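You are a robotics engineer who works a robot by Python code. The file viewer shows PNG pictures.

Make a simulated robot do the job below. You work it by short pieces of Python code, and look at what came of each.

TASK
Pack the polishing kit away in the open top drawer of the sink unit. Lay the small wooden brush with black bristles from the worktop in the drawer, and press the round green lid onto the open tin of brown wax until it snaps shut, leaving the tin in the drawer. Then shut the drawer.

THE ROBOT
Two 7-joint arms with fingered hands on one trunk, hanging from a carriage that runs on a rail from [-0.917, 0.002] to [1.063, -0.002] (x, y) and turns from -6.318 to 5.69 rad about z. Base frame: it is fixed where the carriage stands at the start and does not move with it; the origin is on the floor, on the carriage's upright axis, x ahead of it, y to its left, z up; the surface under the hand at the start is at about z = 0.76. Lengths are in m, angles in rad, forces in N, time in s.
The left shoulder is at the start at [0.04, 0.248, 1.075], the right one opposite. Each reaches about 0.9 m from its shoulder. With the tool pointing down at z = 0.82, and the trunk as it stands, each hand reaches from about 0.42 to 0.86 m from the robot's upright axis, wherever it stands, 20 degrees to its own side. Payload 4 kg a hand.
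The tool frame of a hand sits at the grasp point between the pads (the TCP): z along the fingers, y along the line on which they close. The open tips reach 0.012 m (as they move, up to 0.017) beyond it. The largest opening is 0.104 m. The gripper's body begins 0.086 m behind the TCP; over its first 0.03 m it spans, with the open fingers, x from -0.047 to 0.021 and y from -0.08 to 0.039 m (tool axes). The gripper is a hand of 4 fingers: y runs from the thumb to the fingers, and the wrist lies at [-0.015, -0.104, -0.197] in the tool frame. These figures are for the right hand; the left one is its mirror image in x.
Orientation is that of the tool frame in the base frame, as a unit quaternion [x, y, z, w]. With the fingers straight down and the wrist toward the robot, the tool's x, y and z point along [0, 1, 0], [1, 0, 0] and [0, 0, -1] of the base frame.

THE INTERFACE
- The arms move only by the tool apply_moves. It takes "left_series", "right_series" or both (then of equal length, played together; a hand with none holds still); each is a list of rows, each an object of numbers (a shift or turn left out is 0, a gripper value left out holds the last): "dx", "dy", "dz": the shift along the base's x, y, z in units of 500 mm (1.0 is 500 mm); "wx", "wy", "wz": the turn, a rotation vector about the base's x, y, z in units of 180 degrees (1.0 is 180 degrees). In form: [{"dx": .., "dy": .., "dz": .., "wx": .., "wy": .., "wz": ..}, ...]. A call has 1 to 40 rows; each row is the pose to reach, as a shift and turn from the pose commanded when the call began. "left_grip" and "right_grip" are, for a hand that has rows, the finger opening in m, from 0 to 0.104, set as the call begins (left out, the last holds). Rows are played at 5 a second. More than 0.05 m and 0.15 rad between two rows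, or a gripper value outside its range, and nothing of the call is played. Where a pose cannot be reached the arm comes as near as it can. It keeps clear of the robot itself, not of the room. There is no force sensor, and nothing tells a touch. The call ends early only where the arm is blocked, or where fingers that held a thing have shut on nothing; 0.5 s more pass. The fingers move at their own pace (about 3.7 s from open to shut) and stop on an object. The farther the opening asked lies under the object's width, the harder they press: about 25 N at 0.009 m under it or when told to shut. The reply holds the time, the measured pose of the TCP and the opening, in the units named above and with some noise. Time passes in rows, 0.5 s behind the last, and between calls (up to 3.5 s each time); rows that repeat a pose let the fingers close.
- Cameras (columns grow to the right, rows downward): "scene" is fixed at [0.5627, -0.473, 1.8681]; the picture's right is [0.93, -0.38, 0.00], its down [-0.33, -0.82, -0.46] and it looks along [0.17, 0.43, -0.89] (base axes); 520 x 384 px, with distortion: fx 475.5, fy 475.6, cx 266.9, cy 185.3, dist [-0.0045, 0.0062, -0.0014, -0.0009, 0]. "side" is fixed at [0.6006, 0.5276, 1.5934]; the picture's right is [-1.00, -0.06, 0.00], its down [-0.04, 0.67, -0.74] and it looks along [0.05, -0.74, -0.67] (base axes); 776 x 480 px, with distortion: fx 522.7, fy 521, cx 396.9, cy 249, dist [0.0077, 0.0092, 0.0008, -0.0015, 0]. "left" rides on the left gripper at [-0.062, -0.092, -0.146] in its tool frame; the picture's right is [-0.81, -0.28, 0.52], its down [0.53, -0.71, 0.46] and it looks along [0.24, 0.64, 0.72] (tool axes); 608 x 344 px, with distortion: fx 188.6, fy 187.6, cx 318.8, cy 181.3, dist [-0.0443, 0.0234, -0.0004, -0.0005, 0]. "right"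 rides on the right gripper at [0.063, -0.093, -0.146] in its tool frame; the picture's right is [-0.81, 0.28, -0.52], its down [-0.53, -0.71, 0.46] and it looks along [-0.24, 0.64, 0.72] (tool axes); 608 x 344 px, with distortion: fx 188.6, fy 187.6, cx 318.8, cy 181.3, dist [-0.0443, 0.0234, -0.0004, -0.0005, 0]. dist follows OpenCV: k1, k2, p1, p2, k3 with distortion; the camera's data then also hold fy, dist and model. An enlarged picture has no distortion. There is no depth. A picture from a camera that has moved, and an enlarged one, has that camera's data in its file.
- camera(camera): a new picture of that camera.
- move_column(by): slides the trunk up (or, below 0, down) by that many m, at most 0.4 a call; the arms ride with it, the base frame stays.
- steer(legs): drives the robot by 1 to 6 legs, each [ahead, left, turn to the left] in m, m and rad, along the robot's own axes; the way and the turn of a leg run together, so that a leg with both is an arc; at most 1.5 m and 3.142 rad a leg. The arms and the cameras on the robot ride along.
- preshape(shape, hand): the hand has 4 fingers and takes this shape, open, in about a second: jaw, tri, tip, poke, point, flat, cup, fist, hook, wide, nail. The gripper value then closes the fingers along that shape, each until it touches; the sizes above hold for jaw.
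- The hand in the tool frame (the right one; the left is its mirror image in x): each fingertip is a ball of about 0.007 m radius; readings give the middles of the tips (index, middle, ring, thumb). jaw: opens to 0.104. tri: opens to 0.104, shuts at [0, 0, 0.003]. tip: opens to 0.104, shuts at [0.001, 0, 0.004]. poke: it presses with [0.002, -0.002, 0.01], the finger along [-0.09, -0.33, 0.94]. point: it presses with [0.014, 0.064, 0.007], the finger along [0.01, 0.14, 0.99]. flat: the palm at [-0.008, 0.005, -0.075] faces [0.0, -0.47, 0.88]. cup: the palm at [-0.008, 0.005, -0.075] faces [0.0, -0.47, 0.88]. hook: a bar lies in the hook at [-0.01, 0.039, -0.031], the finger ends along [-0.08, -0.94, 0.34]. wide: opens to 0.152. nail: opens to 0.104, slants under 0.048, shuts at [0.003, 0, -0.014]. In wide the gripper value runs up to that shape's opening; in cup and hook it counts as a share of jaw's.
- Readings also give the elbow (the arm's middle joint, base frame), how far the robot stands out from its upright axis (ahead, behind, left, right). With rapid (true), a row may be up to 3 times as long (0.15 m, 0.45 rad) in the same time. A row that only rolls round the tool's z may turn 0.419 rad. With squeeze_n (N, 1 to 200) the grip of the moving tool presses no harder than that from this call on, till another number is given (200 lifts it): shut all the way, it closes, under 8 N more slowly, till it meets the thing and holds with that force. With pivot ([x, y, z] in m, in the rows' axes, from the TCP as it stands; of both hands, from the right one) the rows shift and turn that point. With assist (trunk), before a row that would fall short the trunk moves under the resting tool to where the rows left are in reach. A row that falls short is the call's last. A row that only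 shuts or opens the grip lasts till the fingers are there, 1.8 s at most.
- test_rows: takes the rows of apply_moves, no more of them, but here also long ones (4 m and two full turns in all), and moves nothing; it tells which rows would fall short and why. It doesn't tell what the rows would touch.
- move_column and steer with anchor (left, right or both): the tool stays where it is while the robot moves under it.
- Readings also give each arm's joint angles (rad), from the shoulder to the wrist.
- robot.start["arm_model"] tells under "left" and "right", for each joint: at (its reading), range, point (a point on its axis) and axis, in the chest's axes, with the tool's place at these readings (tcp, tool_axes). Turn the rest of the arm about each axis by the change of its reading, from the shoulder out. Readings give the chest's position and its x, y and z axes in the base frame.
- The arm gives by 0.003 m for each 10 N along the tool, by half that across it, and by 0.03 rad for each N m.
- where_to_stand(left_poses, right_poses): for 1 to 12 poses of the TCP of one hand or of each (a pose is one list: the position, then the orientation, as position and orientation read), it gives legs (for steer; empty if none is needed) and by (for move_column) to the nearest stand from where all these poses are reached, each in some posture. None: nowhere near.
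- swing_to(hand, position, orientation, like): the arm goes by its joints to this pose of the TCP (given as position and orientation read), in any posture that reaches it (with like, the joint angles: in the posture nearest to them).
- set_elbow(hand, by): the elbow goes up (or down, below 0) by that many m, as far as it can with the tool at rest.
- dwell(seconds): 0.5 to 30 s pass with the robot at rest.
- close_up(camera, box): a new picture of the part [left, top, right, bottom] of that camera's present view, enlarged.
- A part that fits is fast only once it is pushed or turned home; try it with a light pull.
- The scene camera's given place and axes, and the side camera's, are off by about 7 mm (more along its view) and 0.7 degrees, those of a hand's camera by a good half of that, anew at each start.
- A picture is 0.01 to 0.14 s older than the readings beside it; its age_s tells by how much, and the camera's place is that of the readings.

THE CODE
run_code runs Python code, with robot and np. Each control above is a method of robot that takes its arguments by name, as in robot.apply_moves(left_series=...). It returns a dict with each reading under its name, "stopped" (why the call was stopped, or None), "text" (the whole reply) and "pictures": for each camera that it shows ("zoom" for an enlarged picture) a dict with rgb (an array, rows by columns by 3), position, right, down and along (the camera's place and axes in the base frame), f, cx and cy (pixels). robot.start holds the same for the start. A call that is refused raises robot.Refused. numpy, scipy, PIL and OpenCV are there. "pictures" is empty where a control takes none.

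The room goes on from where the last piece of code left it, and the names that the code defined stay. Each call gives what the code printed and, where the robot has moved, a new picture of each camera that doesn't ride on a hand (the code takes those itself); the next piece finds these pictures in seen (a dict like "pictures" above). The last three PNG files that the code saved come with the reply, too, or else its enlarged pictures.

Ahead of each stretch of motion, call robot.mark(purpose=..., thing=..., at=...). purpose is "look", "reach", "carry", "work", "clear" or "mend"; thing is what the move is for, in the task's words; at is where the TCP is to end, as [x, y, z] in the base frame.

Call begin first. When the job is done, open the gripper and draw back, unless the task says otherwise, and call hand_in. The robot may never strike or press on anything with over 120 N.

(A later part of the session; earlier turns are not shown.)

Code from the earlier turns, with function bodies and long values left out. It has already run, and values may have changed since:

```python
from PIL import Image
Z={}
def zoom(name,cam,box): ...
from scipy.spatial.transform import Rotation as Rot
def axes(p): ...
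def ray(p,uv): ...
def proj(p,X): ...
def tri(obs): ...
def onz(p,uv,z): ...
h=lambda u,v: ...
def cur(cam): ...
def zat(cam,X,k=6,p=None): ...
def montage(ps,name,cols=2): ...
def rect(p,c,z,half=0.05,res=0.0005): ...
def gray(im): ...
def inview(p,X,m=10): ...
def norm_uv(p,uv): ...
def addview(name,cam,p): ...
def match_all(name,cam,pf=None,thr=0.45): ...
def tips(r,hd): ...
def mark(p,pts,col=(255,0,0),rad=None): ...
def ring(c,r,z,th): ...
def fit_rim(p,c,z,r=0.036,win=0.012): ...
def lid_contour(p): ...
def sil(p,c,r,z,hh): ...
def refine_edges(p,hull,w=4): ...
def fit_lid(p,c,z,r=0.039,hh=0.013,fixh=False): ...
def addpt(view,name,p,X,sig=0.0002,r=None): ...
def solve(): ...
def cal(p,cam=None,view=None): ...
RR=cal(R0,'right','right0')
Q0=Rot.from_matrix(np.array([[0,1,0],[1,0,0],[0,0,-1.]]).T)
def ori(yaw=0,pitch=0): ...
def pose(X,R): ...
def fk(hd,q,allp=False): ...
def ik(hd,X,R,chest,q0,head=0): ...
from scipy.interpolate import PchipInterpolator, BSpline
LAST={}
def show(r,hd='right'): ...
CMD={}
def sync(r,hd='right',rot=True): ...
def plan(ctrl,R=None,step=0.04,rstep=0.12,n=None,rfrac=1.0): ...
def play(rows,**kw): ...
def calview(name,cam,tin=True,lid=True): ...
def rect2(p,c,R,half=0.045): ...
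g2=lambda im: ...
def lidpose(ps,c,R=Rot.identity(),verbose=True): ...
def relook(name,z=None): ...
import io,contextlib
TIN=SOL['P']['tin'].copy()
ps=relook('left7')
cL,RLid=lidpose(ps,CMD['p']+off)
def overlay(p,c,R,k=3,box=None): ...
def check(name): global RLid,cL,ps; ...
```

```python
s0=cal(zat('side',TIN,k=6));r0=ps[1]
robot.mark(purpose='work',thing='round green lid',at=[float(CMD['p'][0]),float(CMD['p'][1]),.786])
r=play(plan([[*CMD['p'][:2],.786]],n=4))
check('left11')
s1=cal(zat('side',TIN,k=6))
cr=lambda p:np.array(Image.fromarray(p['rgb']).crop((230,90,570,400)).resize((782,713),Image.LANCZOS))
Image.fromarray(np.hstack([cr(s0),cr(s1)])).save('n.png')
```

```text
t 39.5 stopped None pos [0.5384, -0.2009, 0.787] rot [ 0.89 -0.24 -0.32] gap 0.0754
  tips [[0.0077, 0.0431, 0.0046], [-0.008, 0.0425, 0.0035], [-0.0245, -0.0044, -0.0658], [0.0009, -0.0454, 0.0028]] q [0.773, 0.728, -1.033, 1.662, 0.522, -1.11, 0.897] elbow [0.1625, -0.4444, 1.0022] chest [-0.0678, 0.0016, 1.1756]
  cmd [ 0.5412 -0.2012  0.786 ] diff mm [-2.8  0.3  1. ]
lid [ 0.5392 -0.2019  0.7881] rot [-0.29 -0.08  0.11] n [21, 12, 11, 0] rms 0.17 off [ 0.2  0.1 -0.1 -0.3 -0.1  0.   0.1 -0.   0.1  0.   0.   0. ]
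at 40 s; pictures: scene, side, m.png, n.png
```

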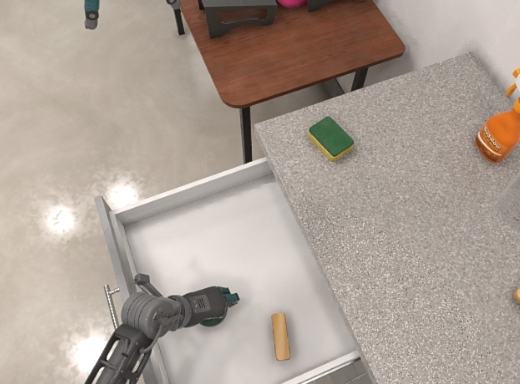

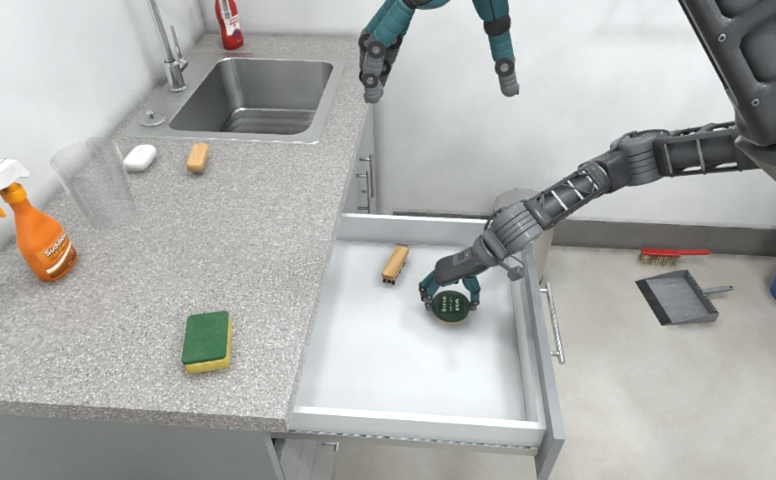

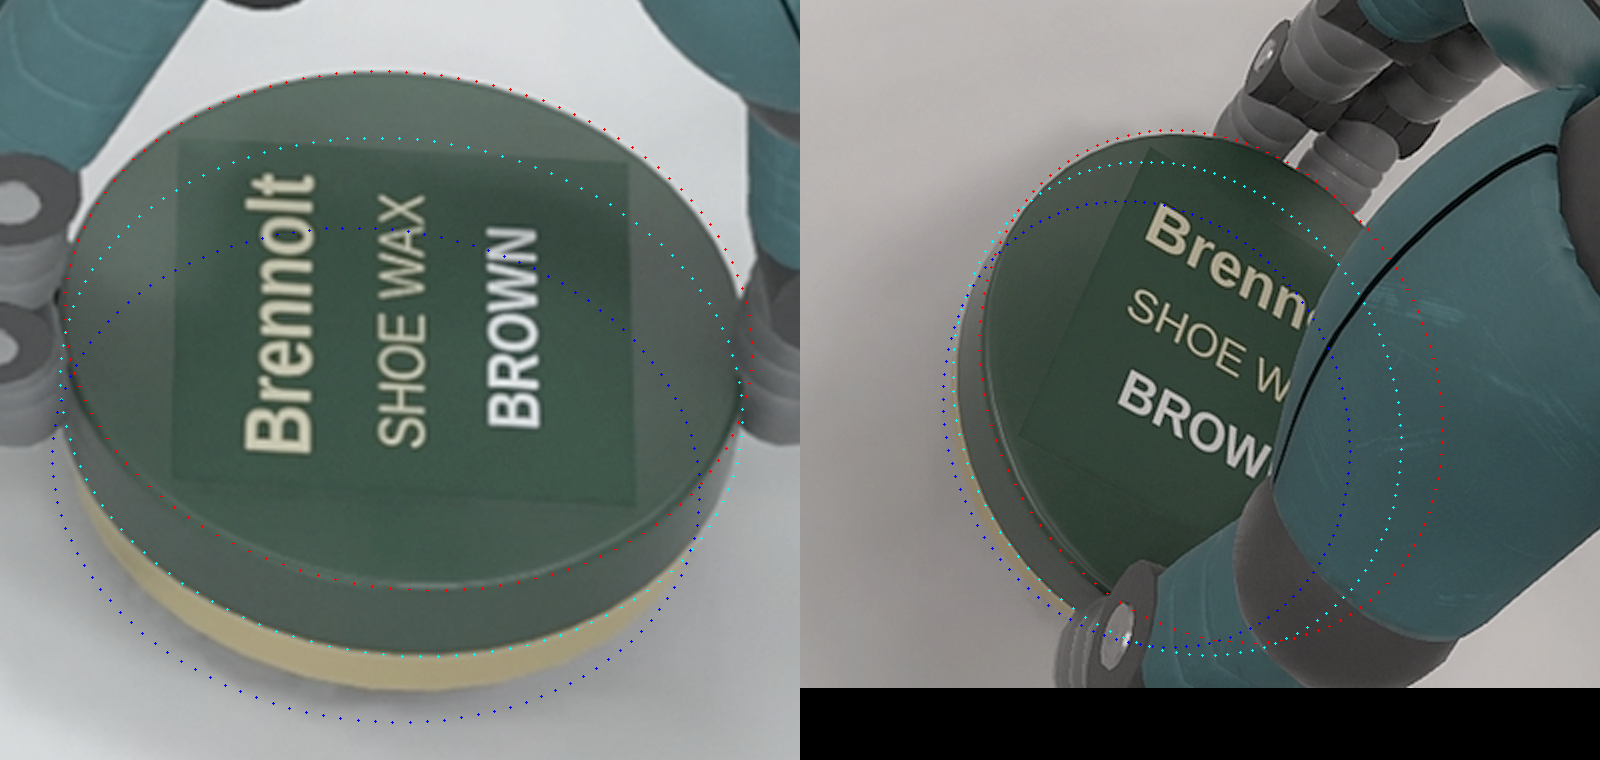

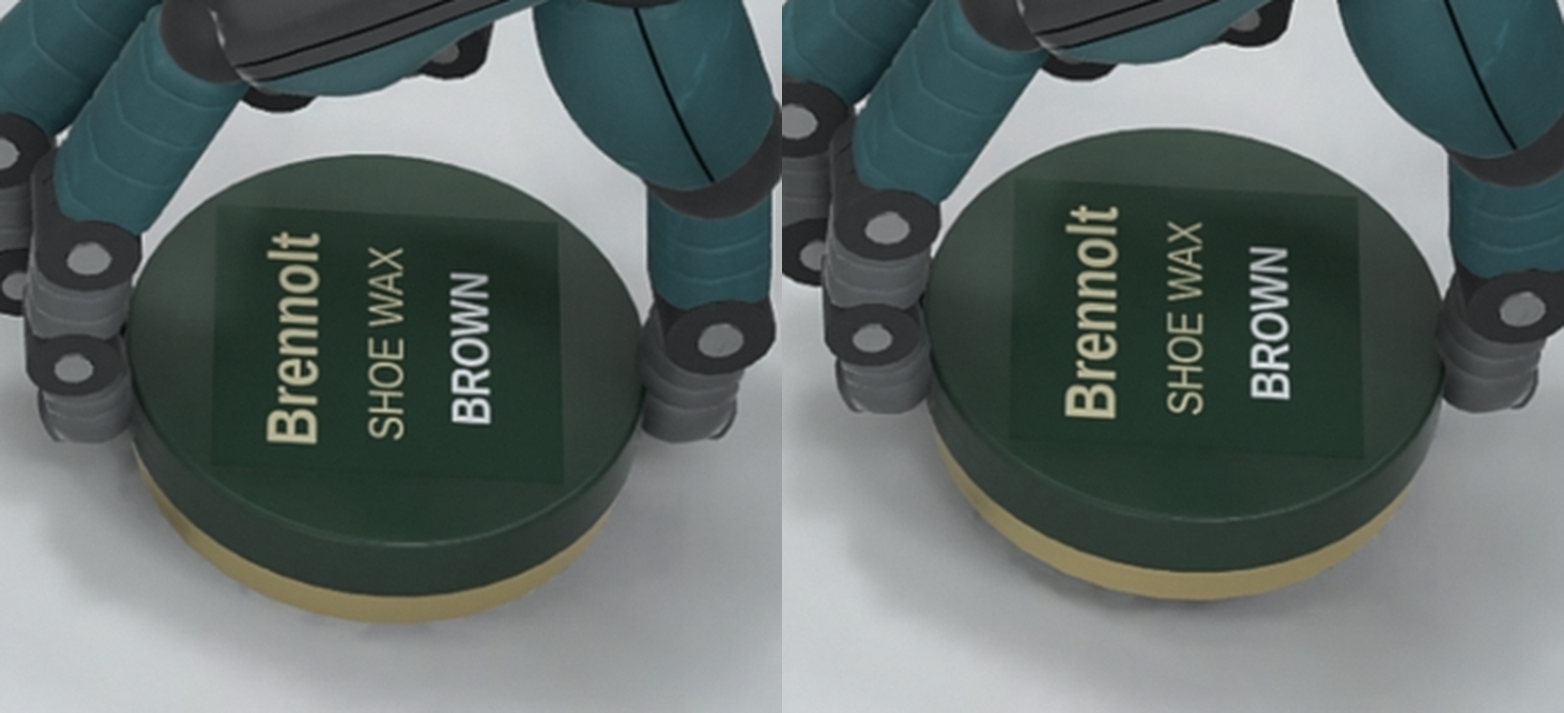

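```python
robot.mark(purpose='carry',thing='tin of brown wax',at=[float(CMD['p'][0]),float(CMD['p'][1]),.7785])
r=play(plan([[*CMD['p'][:2],.7785]],n=3))
robot.mark(purpose='clear',thing='round green lid',at=[.53,-.2,.83])
r=play([{'dx':0.0}],right_grip=0.095)
a=cal(zat('side',[.77,-.7,.78],k=6));b=cal(zat('side',[.34,-.165,.8],k=5));c=cal(zat('side',TIN,k=6));d=cal(zat('left',[.78,-.5,.8],k=3))
Z['cab']=[a,b,c,d];montage(Z['cab'],'m')
def plan2(ctrl,step=0.04,rstep=0.12,n=None):
    # control points: x,y,z,pitch(deg), pitch absolute
    p0=np.degrees(-(CMD['R']*Q0.inv()).as_rotvec()[1]);res0=(CMD['R']*ori(0,p0).inv()).as_rotvec()
    C=np.vstack([[*CMD['p'],p0],*ctrl]);k=min(2,len(C)-1)
    kn=np.r_[[0]*k,np.linspace(0,1,len(C)-k+1),[1]*k];P=BSpline(kn,C,k)(np.linspace(0,1,600));D=np.diff(P,axis=0)
    s=np.r_[0,np.cumsum(np.maximum(np.linalg.norm(D[:,:3],axis=1)/step,abs(np.radians(D[:,3]))/rstep))]
    n=n or int(np.ceil(1.35*s[-1]))
    t=np.linspace(0,1,401);v=np.minimum(1,np.minimum(t,1-t)/.25+.05);u=np.r_[0,np.cumsum((v[1:]+v[:-1])/2)];u/=u[-1]
    rows=[];W=[]
    for a in np.interp(np.arange(1,n+1)/n,t,u):
        w=np.array([np.interp(a*s[-1],s,P[:,i]) for i in range(4)]);W.append(w)
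        Rr=Rot.from_rotvec(res0*(1-a))*ori(0,w[3])
        rows.append(dict(zip(['dx','dy','dz','wx','wy','wz'],map(float,[*((w[:3]-CMD['p'])/.5),*((Rr*CMD['R'].inv()).as_rotvec()/np.pi)]))))
    return rows,np.array(W)
for y in(-.11,-.14):
    rows,W=plan2([[.53,-.2,.89,0],[.42,y-.02,.91,0],[.325,y,.895,0],[.30,y,.835,8],[.29,y,.78,35],[.29,y,.78,35],[.5,y,.78,35],[.75,y,.78,35]],n=40)
    print(y,robot.test_rows(right_series=rows)['text'])
print(W.round(3))
```

```text
t 40.5 stopped None pos [0.5403, -0.201, 0.7801] rot [ 0.89 -0.24 -0.32] gap 0.0753
  tips [[0.0077, 0.0431, 0.0046], [-0.0098, 0.0431, 0.0029], [-0.0245, -0.0044, -0.0658], [0.0026, -0.0451, 0.0024]] q [0.766, 0.723, -1.037, 1.646, 0.515, -1.096, 0.897] elbow [0.1614, -0.4438, 0.9979] chest [-0.0679, 0.0016, 1.1756]
  cmd [ 0.5412 -0.2012  0.7785] diff mm [-0.9  0.2  1.6]
t 41.8 stopped None pos [0.5403, -0.2009, 0.7801] rot [ 0.89 -0.24 -0.32] gap 0.0962
  tips [[0.0079, 0.0542, 0.0032], [-0.0096, 0.0553, 0.0029], [-0.0249, -0.0077, -0.0561], [-0.0002, -0.0546, 0.0027]] q [0.766, 0.723, -1.037, 1.648, 0.515, -1.096, 0.897] elbow [0.1614, -0.4438, 0.9979] chest [-0.0679, 0.0016, 1.1756]
  cmd [ 0.5412 -0.2012  0.7785] diff mm [-0.9  0.3  1.6]
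-0.11 every row is in reach
right fingertips at the last pose, as now bent (base frame): [[0.796, -0.102, 0.809], [0.797, -0.119, 0.809], [0.712, -0.135, 0.823], [0.706, -0.11, 0.747]]
-0.14 right hand would fall short: row 16 (row 16: joint 4 at its end (1 is at the shoulder); short by 0.017 m and 0.052 rad; another posture of the arm reaches the last pose; with assist the robot looks for a place from which the rows are in reach)
right fingertips at the last pose, as now bent (base frame): [[0.796, -0.132, 0.809], [0.797, -0.149, 0.809], [0.712, -0.165, 0.823], [0.706, -0.14, 0.747]]
[[ 5.4100e-01 -2.0100e-01  7.8200e-01  6.1400e-01]
 [ 5.4000e-01 -2.0100e-01  7.8800e-01  5.7900e-01]
 [ 5.3900e-01 -2.0100e-01  7.9700e-01  5.2600e-01]
 [ 5.3700e-01 -2.0000e-01  8.1000e-01  4.5700e-01]
 [ 5.3400e-01 -2.0000e-01  8.2500e-01  3.7200e-01]
 [ 5.2800e-01 -1.9800e-01  8.4300e-01  2.7300e-01]
 [ 5.2000e-01 -1.9600e-01  8.6300e-01  1.6600e-01]
 [ 5.0600e-01 -1.9100e-01  8.8300e-01  6.4000e-02]
 [ 4.8300e-01 -1.8300e-01  8.9800e-01  4.0000e-03]
 [ 4.5400e-01 -1.7300e-01  9.0300e-01  0.0000e+00]
 [ 4.2400e-01 -1.6300e-01  9.0600e-01  0.0000e+00]
 [ 3.9400e-01 -1.5500e-01  9.0500e-01  0.0000e+00]
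 [ 3.6400e-01 -1.4800e-01  9.0100e-01  3.8000e-02]
 [ 3.3500e-01 -1.4300e-01  8.9000e-01  9.3600e-01]
 [ 3.1400e-01 -1.4000e-01  8.6700e-01  3.6710e+00]
 [ 3.0400e-01 -1.4000e-01  8.4100e-01  8.6980e+00]
 [ 2.9900e-01 -1.4000e-01  8.2500e-01  1.4105e+01]
 [ 2.9600e-01 -1.4000e-01  8.1200e-01  1.9512e+01]
 [ 2.9400e-01 -1.4000e-01  8.0100e-01  2.4919e+01]
 [ 2.9200e-01 -1.4000e-01  7.9000e-01  3.0326e+01]
 [ 2.9400e-01 -1.4000e-01  7.8000e-01  3.5000e+01]
 [ 3.2600e-01 -1.4000e-01  7.8000e-01  3.5000e+01]
 [ 3.5700e-01 -1.4000e-01  7.8000e-01  3.5000e+01]
 [ 3.8900e-01 -1.4000e-01  7.8000e-01  3.5000e+01]
 [ 4.2000e-01 -1.4000e-01  7.8000e-01  3.5000e+01]
 [ 4.5200e-01 -1.4000e-01  7.8000e-01  3.5000e+01]
 [ 4.8300e-01 -1.4000e-01  7.8000e-01  3.5000e+01]
 [ 5.1400e-01 -1.4000e-01  7.8000e-01  3.5000e+01]
 [ 5.4600e-01 -1.4000e-01  7.8000e-01  3.5000e+01]
 [ 5.7700e-01 -1.4000e-01  7.8000e-01  3.5000e+01]
 [ 6.0800e-01 -1.4000e-01  7.8000e-01  3.5000e+01]
 [ 6.3700e-01 -1.4000e-01  7.8000e-01  3.5000e+01]
 [ 6.6200e-01 -1.4000e-01  7.8000e-01  3.5000e+01]
 [ 6.8400e-01 -1.4000e-01  7.8000e-01  3.5000e+01]
 [ 7.0300e-01 -1.4000e-01  7.8000e-01  3.5000e+01]
 [ 7.1900e-01 -1.4000e-01  7.8000e-01  3.5000e+01]
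 [ 7.3100e-01 -1.4000e-01  7.8000e-01  3.5000e+01]
 [ 7.4100e-01 -1.4000e-01  7.8000e-01  3.5000e+01]
 [ 7.4700e-01 -1.4000e-01  7.8000e-01  3.5000e+01]
 [ 7.5000e-01 -1.4000e-01  7.8000e-01  3.5000e+01]]
at 42 s; pictures: scene, side, m.png
```

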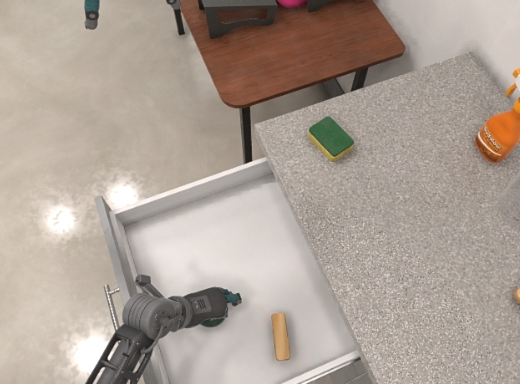

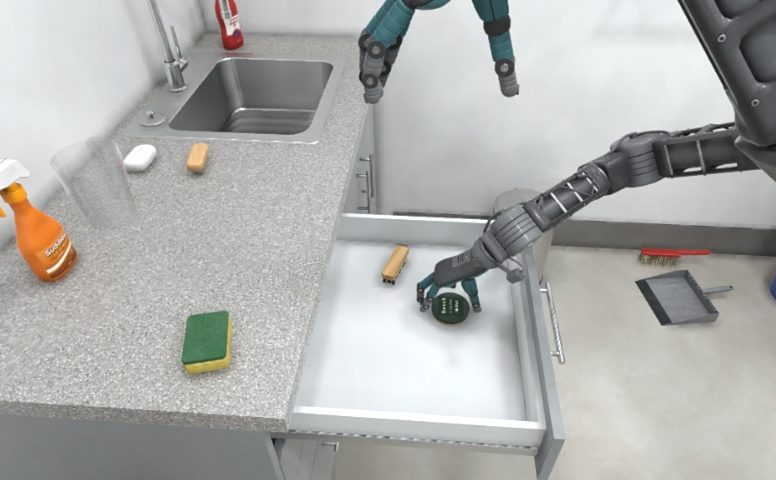

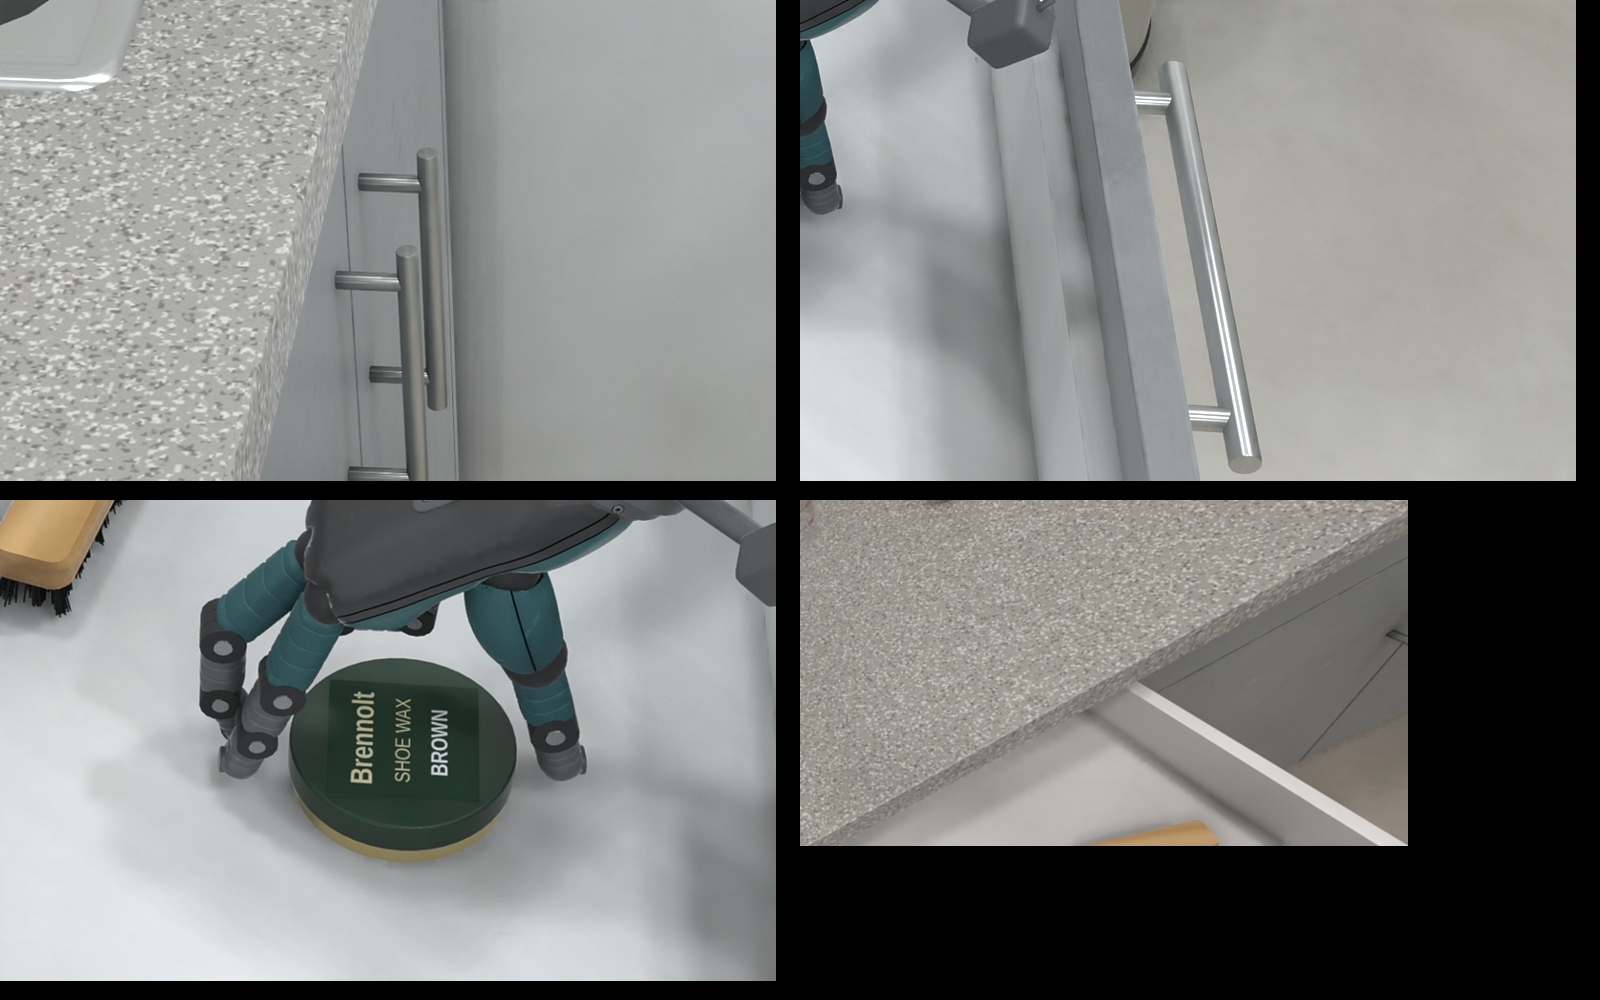

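```python
robot.mark(purpose='clear',thing='round green lid',at=[.47,-.165,.9])
rows,W=plan2([[.54,-.2,.89,0],[.47,-.165,.9,0]])
r=play(rows)
robot.mark(purpose='reach',thing='drawer',at=[.30,-.11,.755])
r=show(robot.preshape(shape='fist',hand='right'))
X=np.array(r['right_position']);Rh=Rot.from_quat(r['right_orientation'])
a=cal(zat('side',X+[0,0,.04],k=6));b=cal(zat('right',X+[0,0,.03],k=2));c=cal(zat('left',X+[0,0,.04],k=4));d=cal(zat('scene',X+[0,0,.04],k=5))
G_=[X+Rh.apply([.015,y,z]) for y in(0,.02,.04) for z in(0,-.02,-.04,-.06)]
Z['fist']=[a,b,c,d]
montage([mark(p,G_) for p in Z['fist']],'m')
A,Bh=Z['cab'][:2]
print('handle',onz(Bh,(445,464),.7988),onz(Bh,(372,68),.7988))
def onx(p,uv,x):
    o,v=ray(p,uv);return (o+v*(x-o[0])/v[0]).round(4)
print('post foot',tri([(A,(336,280)),(Z['cab'][3],(588,133))]))
print('edge',onz(A,(225,480),.9101),onz(A,(348,0),.9101))
```

```text
t 43.5 stopped None pos [0.4711, -0.1655, 0.8986] rot [-0.16  0.    0.08] gap 0.0962
  tips [[0.0079, 0.0542, 0.0032], [-0.0096, 0.0553, 0.0029], [-0.0241, -0.0073, -0.0554], [-0.0002, -0.0546, 0.0027]] q [0.855, 0.799, -0.981, 2.04, 0.6, -1.463, 1.004] elbow [0.1668, -0.4622, 1.0286] chest [-0.0677, 0.0016, 1.1752]
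  cmd [ 0.47  -0.165  0.9  ] diff mm [ 1.1 -0.5 -1.4]
t 45.1 stopped None pos [0.4709, -0.1657, 0.8986] rot [-0.24  0.08  0.16] gap 0.0
  tips [[0.0045, -0.0054, -0.0565], [-0.0091, -0.0068, -0.0554], [-0.0252, -0.0103, -0.0569], [0.0213, 0.0204, -0.0206]] q [0.855, 0.799, -0.981, 2.039, 0.604, -1.463, 1.002] elbow [0.1668, -0.4622, 1.0286] chest [-0.0679, 0.0016, 1.1751]
handle [ 0.3394 -0.0637  0.7988] [ 0.3386 -0.2635  0.7988]
post foot (array([ 0.7669, -0.6219,  0.7903]), [0.0271, 0.0271])
edge [ 0.7876 -0.3433  0.9101] [ 0.7873 -0.6793  0.9101]
at 45 s; pictures: scene, side, m.png
```

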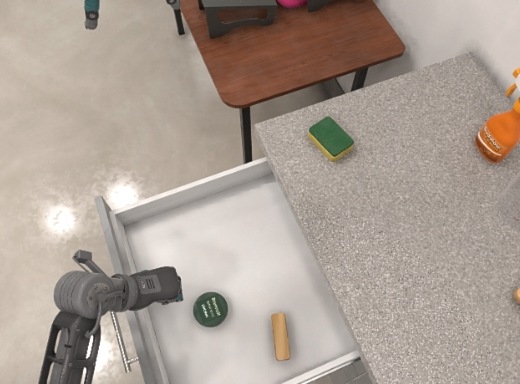

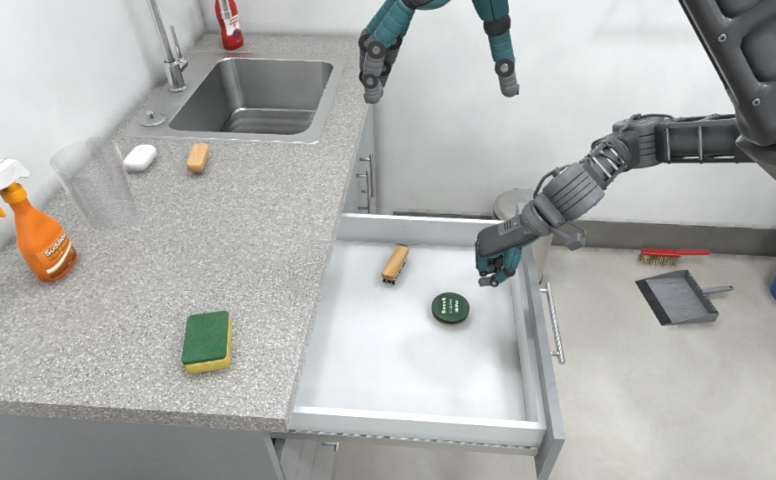

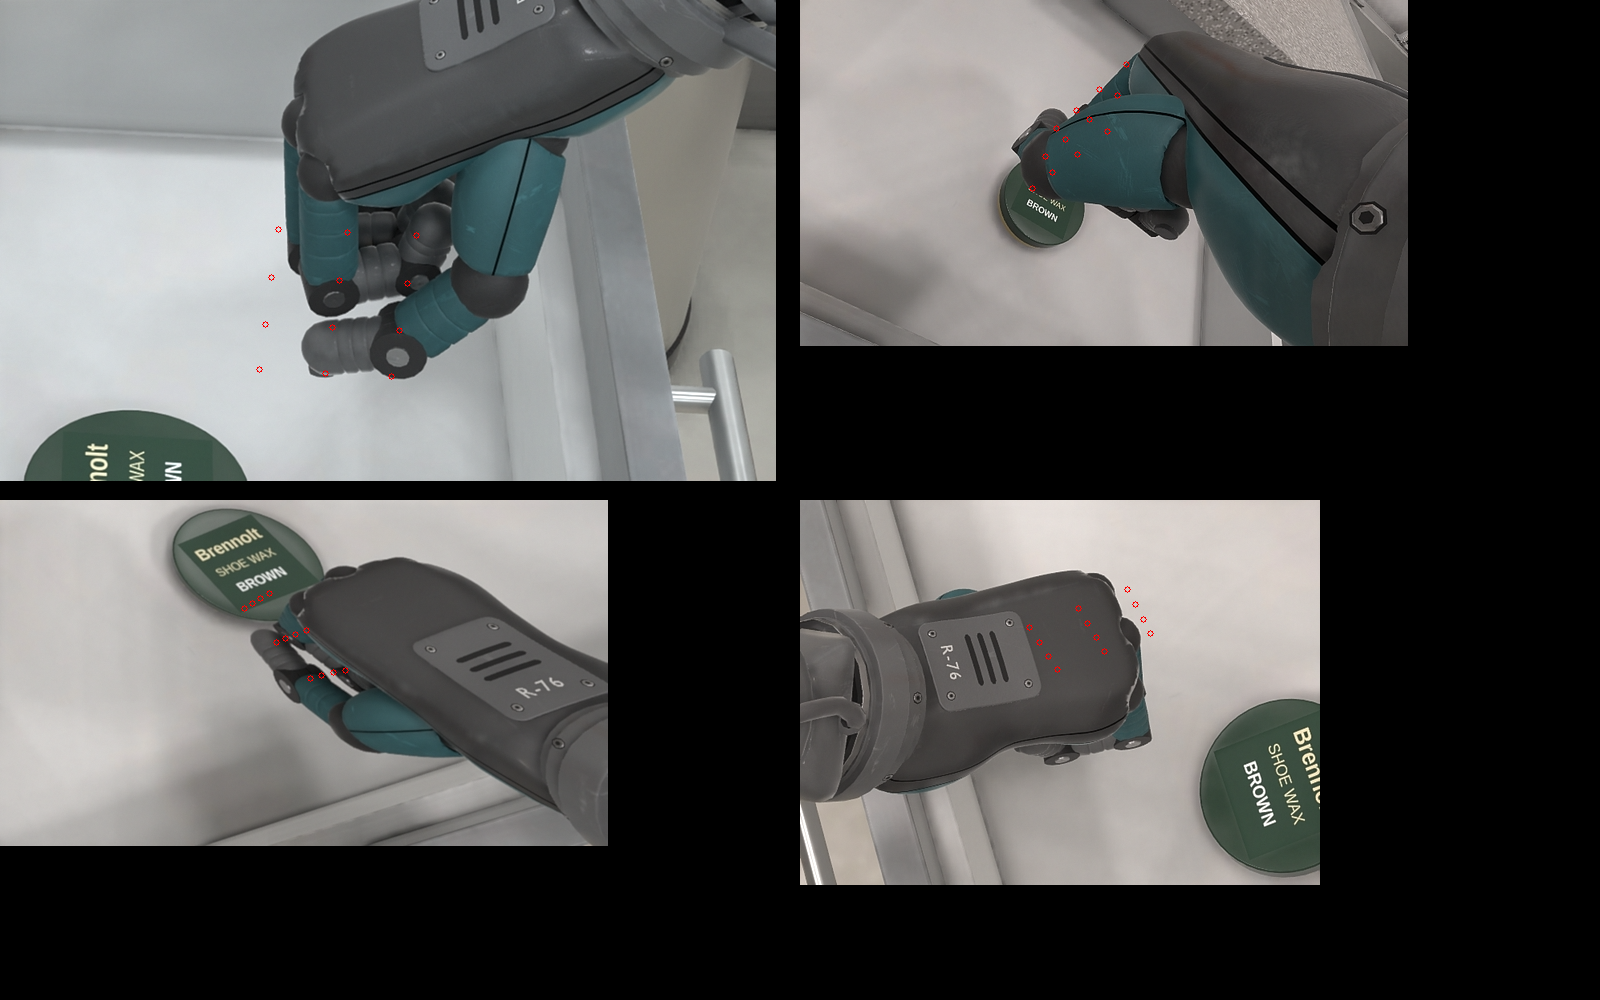

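```python
for pit in(15,22):
  for xe in(.735,.75,.765):
    rows,W=plan2([[.39,-.13,.905,0],[.32,-.11,.88,0],[.30,-.11,.82,8],[.29,-.12,.726,pit],[.29,-.13,.726,pit],[.5,-.15,.726,pit],[xe,-.15,.726,pit]],n=40)
    print(pit,xe,robot.test_rows(right_series=rows)['text'].split('\n')[0])
print('post foot',tri([(A,(359,182)),(Z['cab'][3],(588,133))]),tri([(A,(349,473)),(Z['cab'][3],(588,133))]))
print(tri([(A,(349,473)),(RR,h(751,515))]),tri([(A,(336,280)),(RR,h(719,520))]),tri([(A,(359,182)),(RR,h(719,520))]))
```

```text
15 0.735 every row is in reach
15 0.75 right hand would fall short: row 38, 39, 40 (row 38: the arm is stretched; short by 0.008 m and 0.0 rad; the last pose is in reach with the trunk moved by -0.05 m; with assist the robot looks for a place from which the rows are in reach)
15 0.765 right hand would fall short: row 36, 37, 38, 39, 40 (row 36: the arm is stretched; short by 0.004 m and 0.0 rad; the last pose is in reach with the trunk moved by -0.1 m; with assist the robot looks for a place from which the rows are in reach)
22 0.735 every row is in reach
22 0.75 right hand would fall short: row 39, 40 (row 39: the arm is stretched; short by 0.004 m and 0.0 rad; the last pose is in reach with the trunk moved by -0.05 m; with assist the robot looks for a place from which the rows are in reach)
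22 0.765 right hand would fall short: row 37, 38, 39, 40 (row 37: the arm is stretched; short by 0.006 m and 0.0 rad; the last pose is in reach with the trunk moved by -0.05 m; with assist the robot looks for a place from which the rows are in reach)
post foot (array([ 0.736 , -0.535 ,  0.8968]), [0.0315, 0.0315]) (array([ 0.8224, -0.8147,  0.5431]), [0.0013, 0.0013])
(array([ 0.8867, -1.0305,  0.4519]), [0.0696, 0.0696]) (array([ 0.8229, -0.8856,  0.6058]), [0.0185, 0.0185]) (array([ 0.7861, -0.8145,  0.7064]), [0.0312, 0.0312])
at 45 s; pictures: scene, side
```

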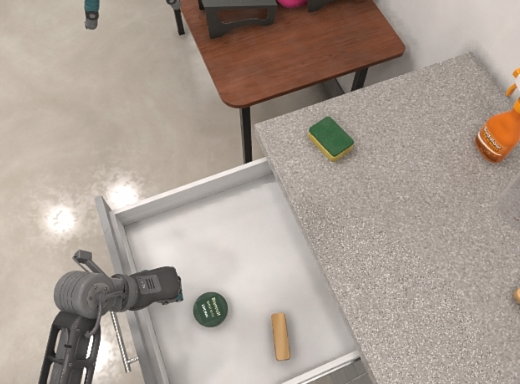

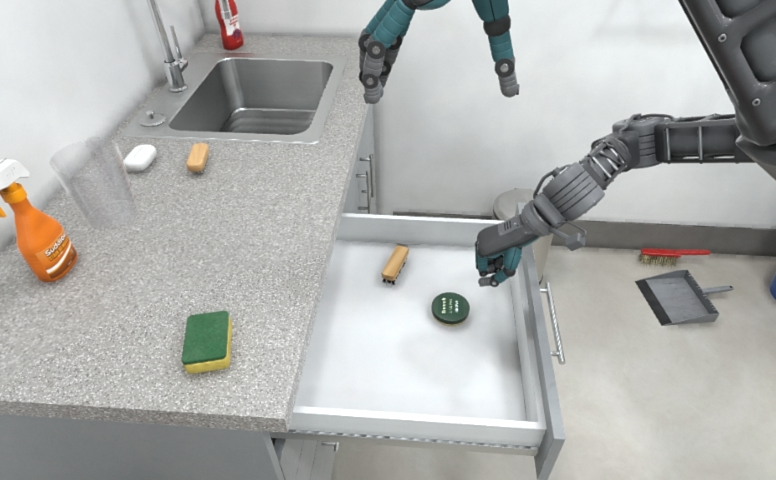

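```python
for pit in(14,12,10,8):
    rows,W=plan2([[.39,-.13,.905,0],[.305,-.11,.885,0],[.292,-.11,.8275,pit]])
    t=robot.test_rows(right_series=rows)['text'];print(pit,t.split('\n')[0])
    if 'every row is in reach' in t: break
print(W.round(3))
if 'every row is in reach' in t:
    robot.mark(purpose='reach',thing='drawer',at=[.292,-.11,.7275])
    r=play(rows)
    if not r['stopped']:
        p0=np.array(r['right_position']);r=show(robot.move_column(by=-0.1));CMD['p']=CMD['p']+np.array(r['right_position'])-p0
        X=np.array(r['right_position']);Rh=Rot.from_quat(r['right_orientation'])
        ps=[cal(zat(c,X+[0.02,0,.06],k=5)) for c in('side','scene')]+[cal(zat('right',X+[0.02,0,.06],k=1.5))]
        G_=[np.array([x,X[1]+.015,.7988]) for x in(.3,.31,.32,.33)]
        montage([mark(p,G_) for p in ps],'m')
```

```text
14 every row is in reach
[[ 0.46  -0.16   0.901 -0.   ]
 [ 0.432 -0.149  0.902 -0.   ]
 [ 0.396 -0.135  0.901 -0.   ]
 [ 0.36  -0.123  0.898 -0.   ]
 [ 0.326 -0.115  0.885  1.136]
 [ 0.303 -0.111  0.858  6.837]
 [ 0.294 -0.11   0.836 12.042]
 [ 0.292 -0.11   0.828 14.   ]]
t 47.4 stopped None pos [0.2934, -0.109, 0.8284] rot [  0.08 -13.89  -0.16] gap 0.0
  tips [[0.0045, -0.0052, -0.0574], [-0.0086, -0.0071, -0.0565], [-0.0247, -0.01, -0.0613], [0.0202, 0.0178, -0.0195]] q [0.564, 0.859, -1.388, 2.484, -0.182, -1.59, 1.445] elbow [0.1021, -0.4728, 0.9787] chest [-0.0679, 0.0008, 1.1737]
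  cmd [ 0.292  -0.11    0.8275] diff mm [1.4 1.  0.9]
t 49.1 stopped None pos [0.293, -0.1088, 0.7293] rot [  0.08 -13.89  -0.16] gap 0.0
  tips [[0.0045, -0.0052, -0.0574], [-0.0086, -0.0071, -0.0565], [-0.0247, -0.01, -0.0613], [0.0202, 0.0178, -0.0195]] q [0.572, 0.857, -1.398, 2.482, -0.18, -1.592, 1.45] elbow [0.1011, -0.4724, 0.8817] chest [-0.068, -0.0008, 1.0761]
at 49 s; pictures: scene, side, m.png
```

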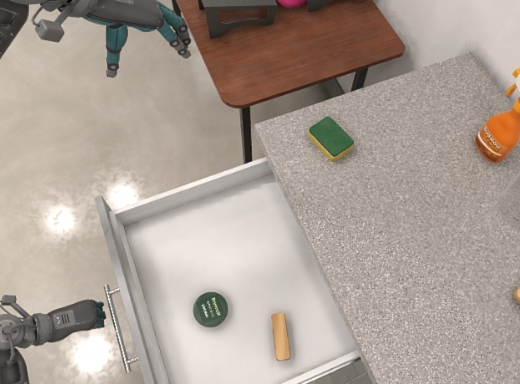

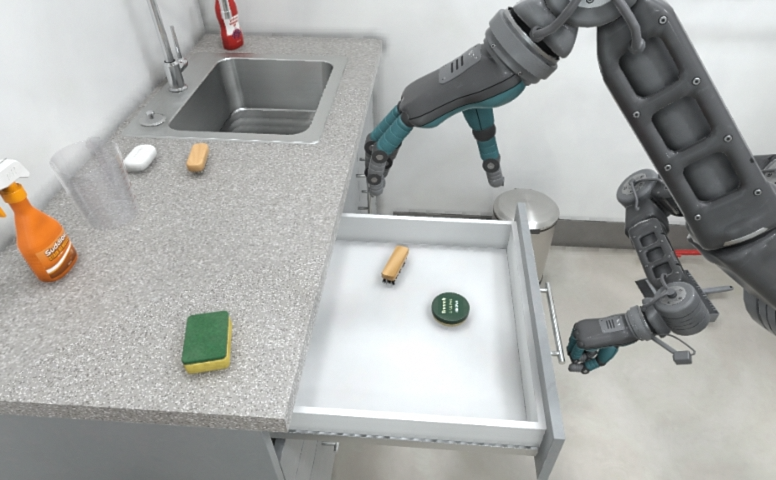

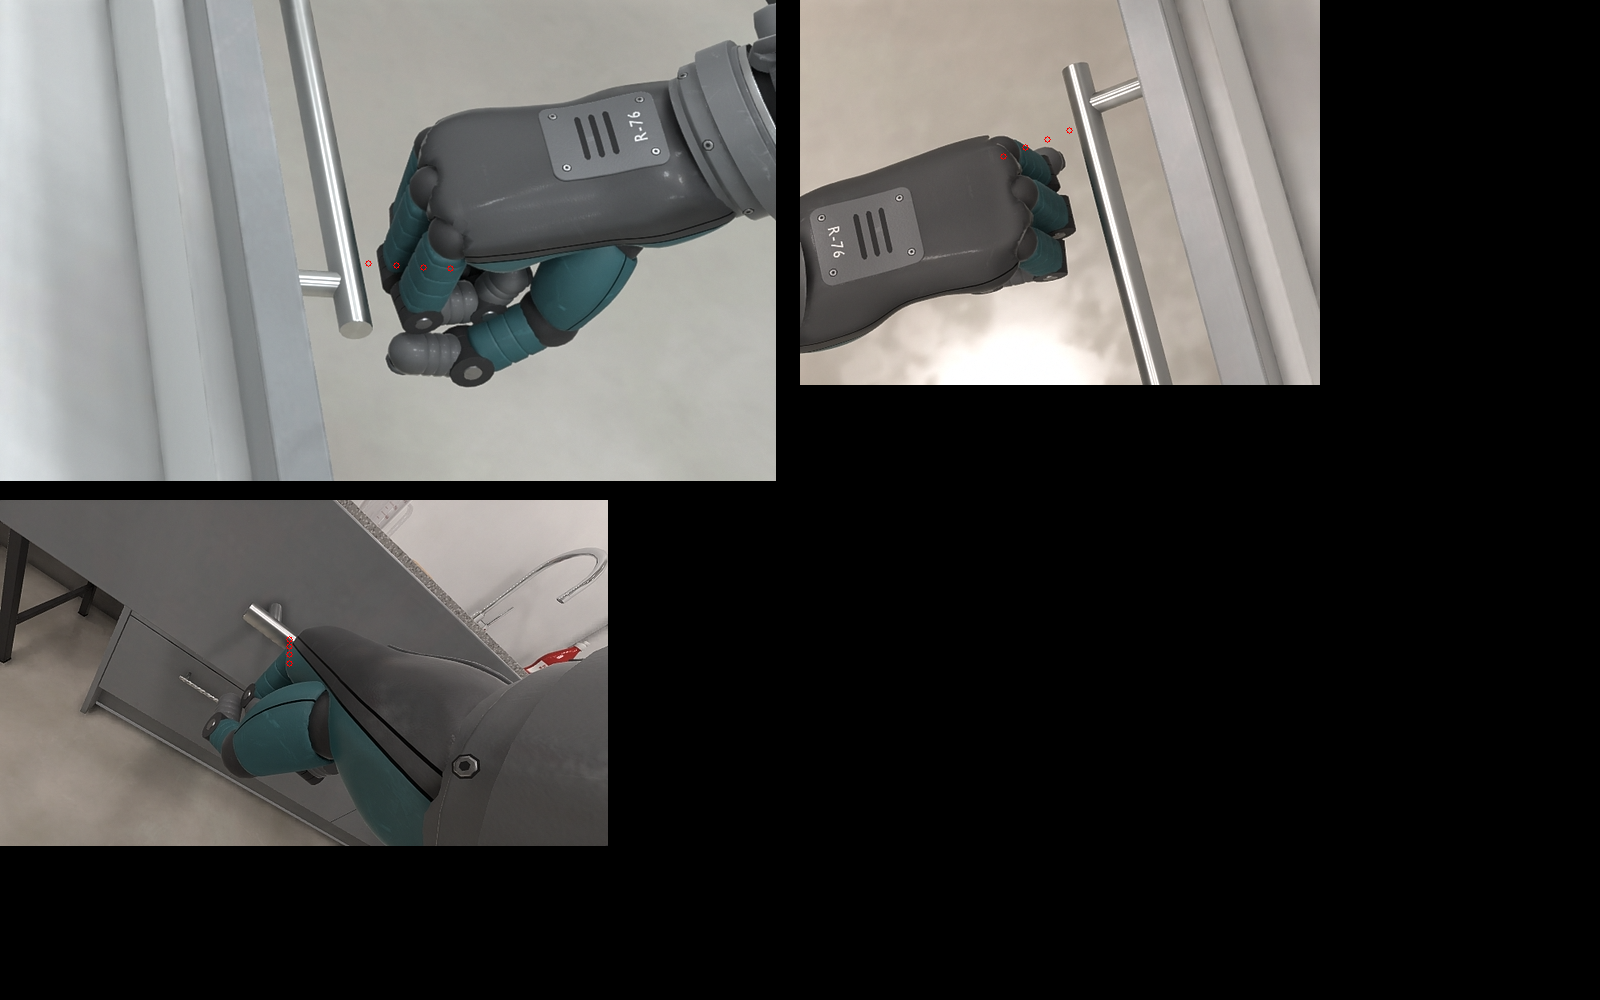

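```python
hx=tri([(ps[2],(181,177)),(cal(Z['g'],'side'),(196,369))]);print('lower handle',hx)
xe=min(.735,hx[0][0]-.028-.015) if hx[1][0]<.006 else .72
d=xe-CMD['p'][0]
v=np.r_[.005,.008,.008,.010,.014,.019,.024];ve=np.r_[.022,.016,.010,.005];nm=int(np.ceil((d-v.sum()-ve.sum())/.027))
xs=np.cumsum(np.r_[v,[(d-v.sum()-ve.sum())/nm]*nm,ve])
rows=[{'dx':float(x/.5)} for x in xs]
t=robot.test_rows(right_series=rows+[{'dx':float((.77-CMD['p'][0])/.5)}])['text'];print(len(rows),xe,t)
if 'every row is in reach' in t:
    robot.mark(purpose='work',thing='drawer',at=[.755,float(CMD['p'][1]),float(CMD['p'][2])])
    r=play(rows)
    X=np.array(r['right_position'])
    ps=[cal(zat(c,X+[0.02,-.02,.06],k=5)) for c in('side','scene')]+[cal(zat('right',[.8,0,.73],k=1.5)),cal(zat('side',[.8,.12,.8],k=6))]
    montage(ps,'m')
```

```text
lower handle (array([ 0.788 , -0.0694,  0.3851]), [0.0001, 0.0001])
23 0.735 right hand would fall short: row 24 (row 24: the arm is stretched; short by 0.008 m and 0.0 rad; the last pose is in reach with the trunk moved by -0.05 m; with assist the robot looks for a place from which the rows are in reach)
right fingertips at the last pose, as now bent (base frame): [[0.751, -0.104, 0.783], [0.75, -0.118, 0.782], [0.746, -0.134, 0.786], [0.783, -0.089, 0.751]]
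at 49 s; pictures: scene, side
```

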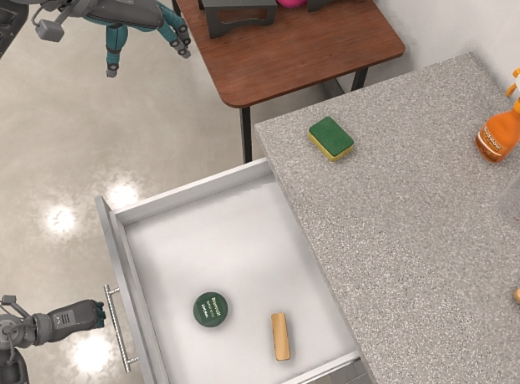

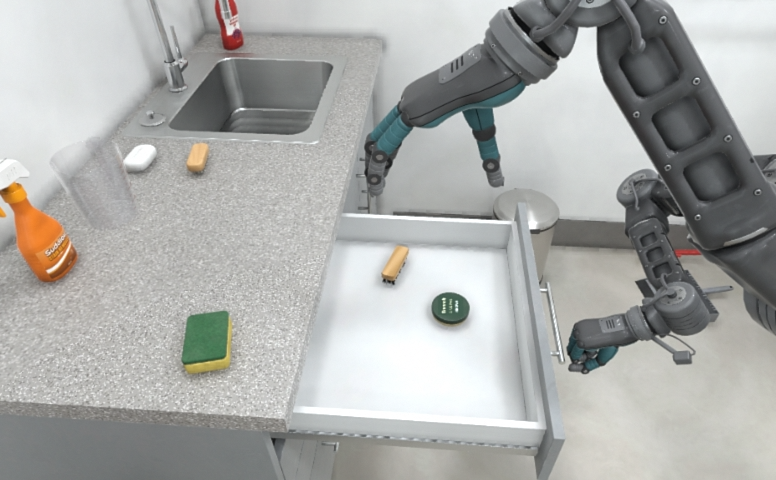

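```python
xe=.745;d=xe-CMD['p'][0]
v=np.r_[.002,.003,.005,.007,.008,.010,.014,.019,.024];nm=int(np.ceil((d-v.sum()-ve.sum())/.027))
xs=np.cumsum(np.r_[v,[(d-v.sum()-ve.sum())/nm]*nm,ve]);fr=[.2,.55,.87]+[1]*40
mk=lambda x,f:{'dx':float(x/.5),'dy':-.055*f/.5,'dz':-.003*f/.5,'wy':-6*f/180}
rows=[mk(x,f) for x,f in zip(xs,fr)]
t=robot.test_rows(right_series=rows+[mk(.776-CMD['p'][0],1)])['text'];print(len(rows),xe,t)
def cabview():
    global ps
    X=np.array(LAST['right_position'])
    ps=[cal(zat(c,X+[0.02,-.02,.06],k=5)) for c in('side','scene')]+[cal(zat('right',[.8,0,.73],k=1.5)),cal(zat('side',[.8,.12,.77],k=6))]
    montage(ps,'m')
if 'every row is in reach' in t:
    robot.mark(purpose='work',thing='drawer',at=[.767,float(CMD['p'][1]-.055),float(CMD['p'][2]-.003)])
    r=play(rows);cabview()
```

```text
25 0.745 every row is in reach
right fingertips at the last pose, as now bent (base frame): [[0.751, -0.159, 0.778], [0.751, -0.173, 0.776], [0.746, -0.189, 0.78], [0.787, -0.144, 0.749]]
t 54.4 stopped None pos [0.743, -0.1641, 0.7238] rot [  0.08 -19.95   0.08] gap 0.0
  tips [[0.0045, -0.0052, -0.0574], [-0.0093, -0.0072, -0.0572], [-0.0247, -0.01, -0.0613], [0.0202, 0.0178, -0.0195]] q [1.121, 0.305, -1.262, 0.834, 0.375, -0.609, 0.956] elbow [0.263, -0.3201, 0.946] chest [-0.0689, -0.0006, 1.0769]
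  cmd [ 0.745  -0.1648  0.7254] diff mm [-2.   0.7 -1.6]
at 54 s; pictures: scene, side, m.png
```

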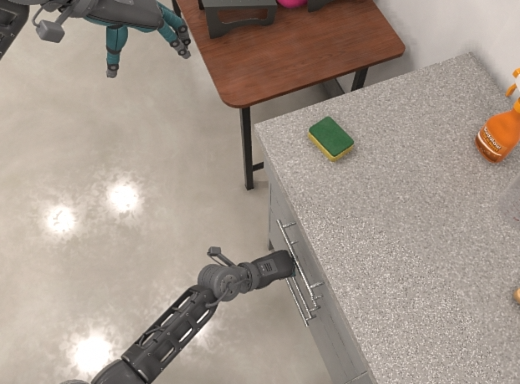

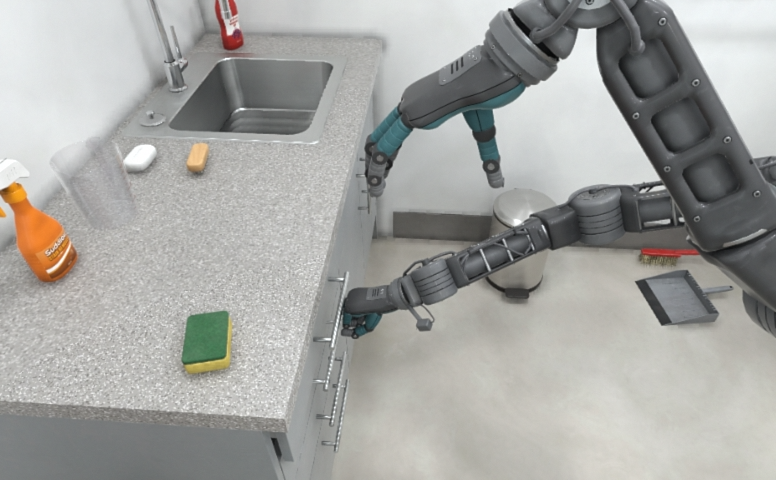

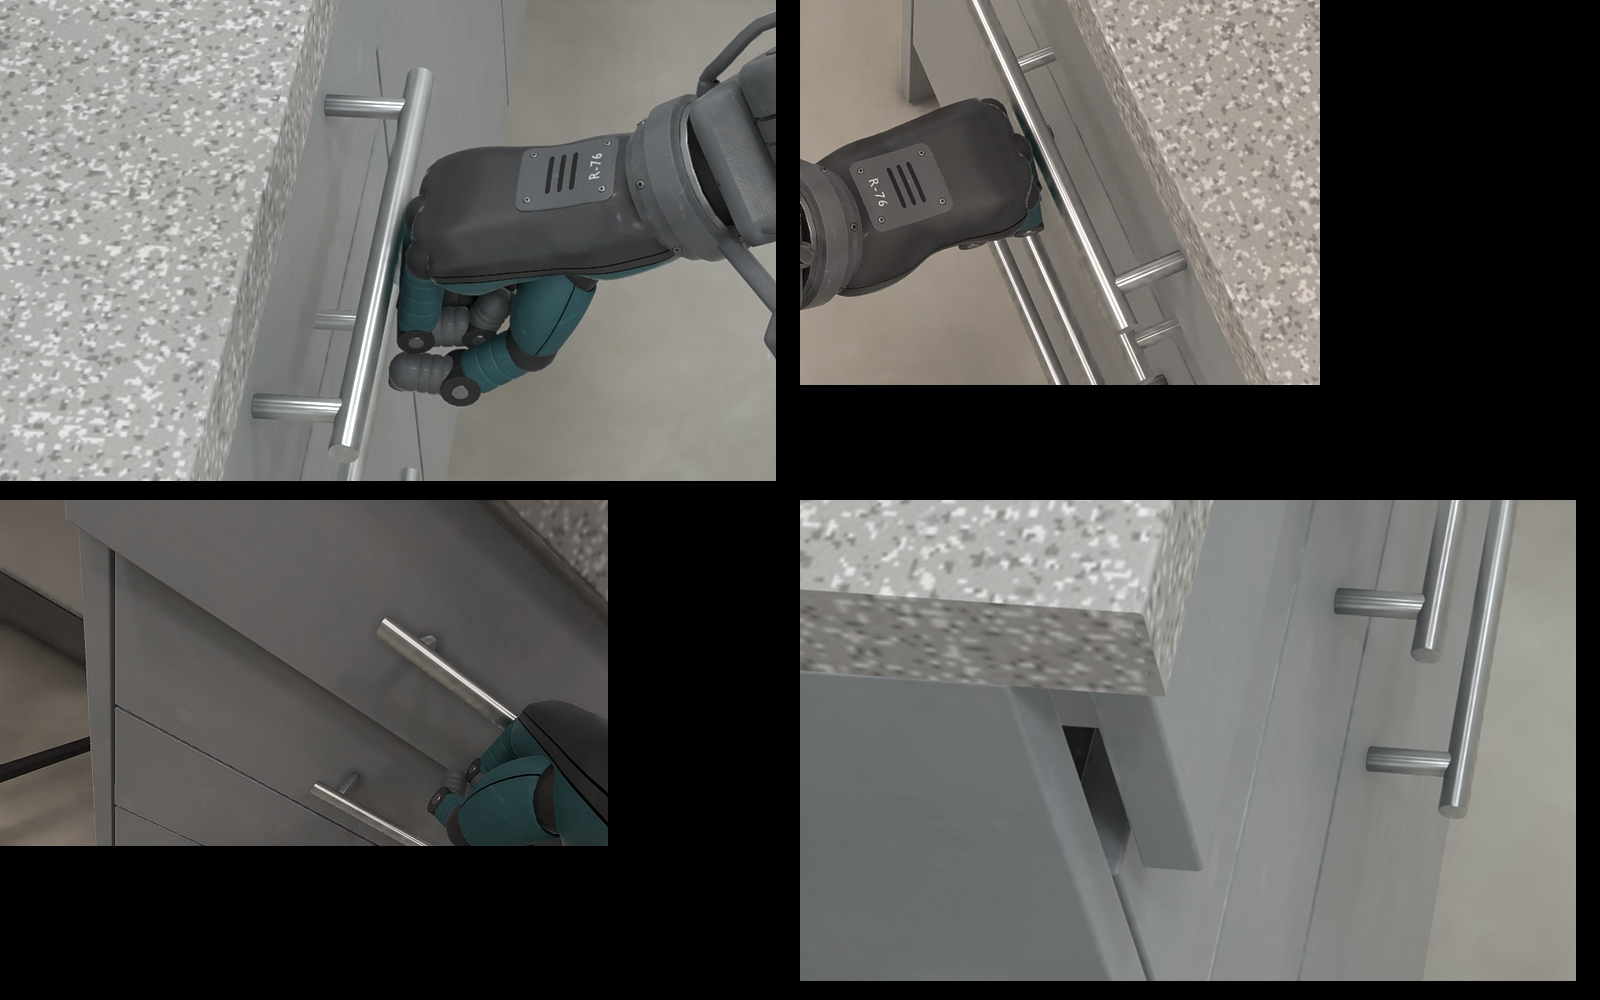

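```python
print('top',onz(ps[0],(343,453),.7988),tri([(ps[0],(343,453)),(ps[2],(381,126))]))
print('second',tri([(ps[3],(626,154)),(ps[2],(313,289))]),tri([(ps[3],(654,311)),(ps[2],(313,289))]))
a=cal(zat('side',[.78,-.07,.68],k=4));b=cal(zat('scene',[.78,-.07,.72],k=5));Z['hh']=[a,b];montage([a,b],'m')
print('corner',onz(ps[3],(402,371),.732),onz(ps[3],(343,366),.732))
```

```text
top [ 0.7628 -0.0645  0.7988] (array([ 0.7629, -0.0653,  0.7962]), [0.001, 0.001])
second (array([ 0.7918, -0.0397,  0.6109]), [0.0311, 0.0311]) (array([ 0.7921, -0.0188,  0.587 ]), [0.0554, 0.0554])
corner [0.8009 0.1233 0.732 ] [0.8178 0.1231 0.732 ]
at 54 s; pictures: m.png
```

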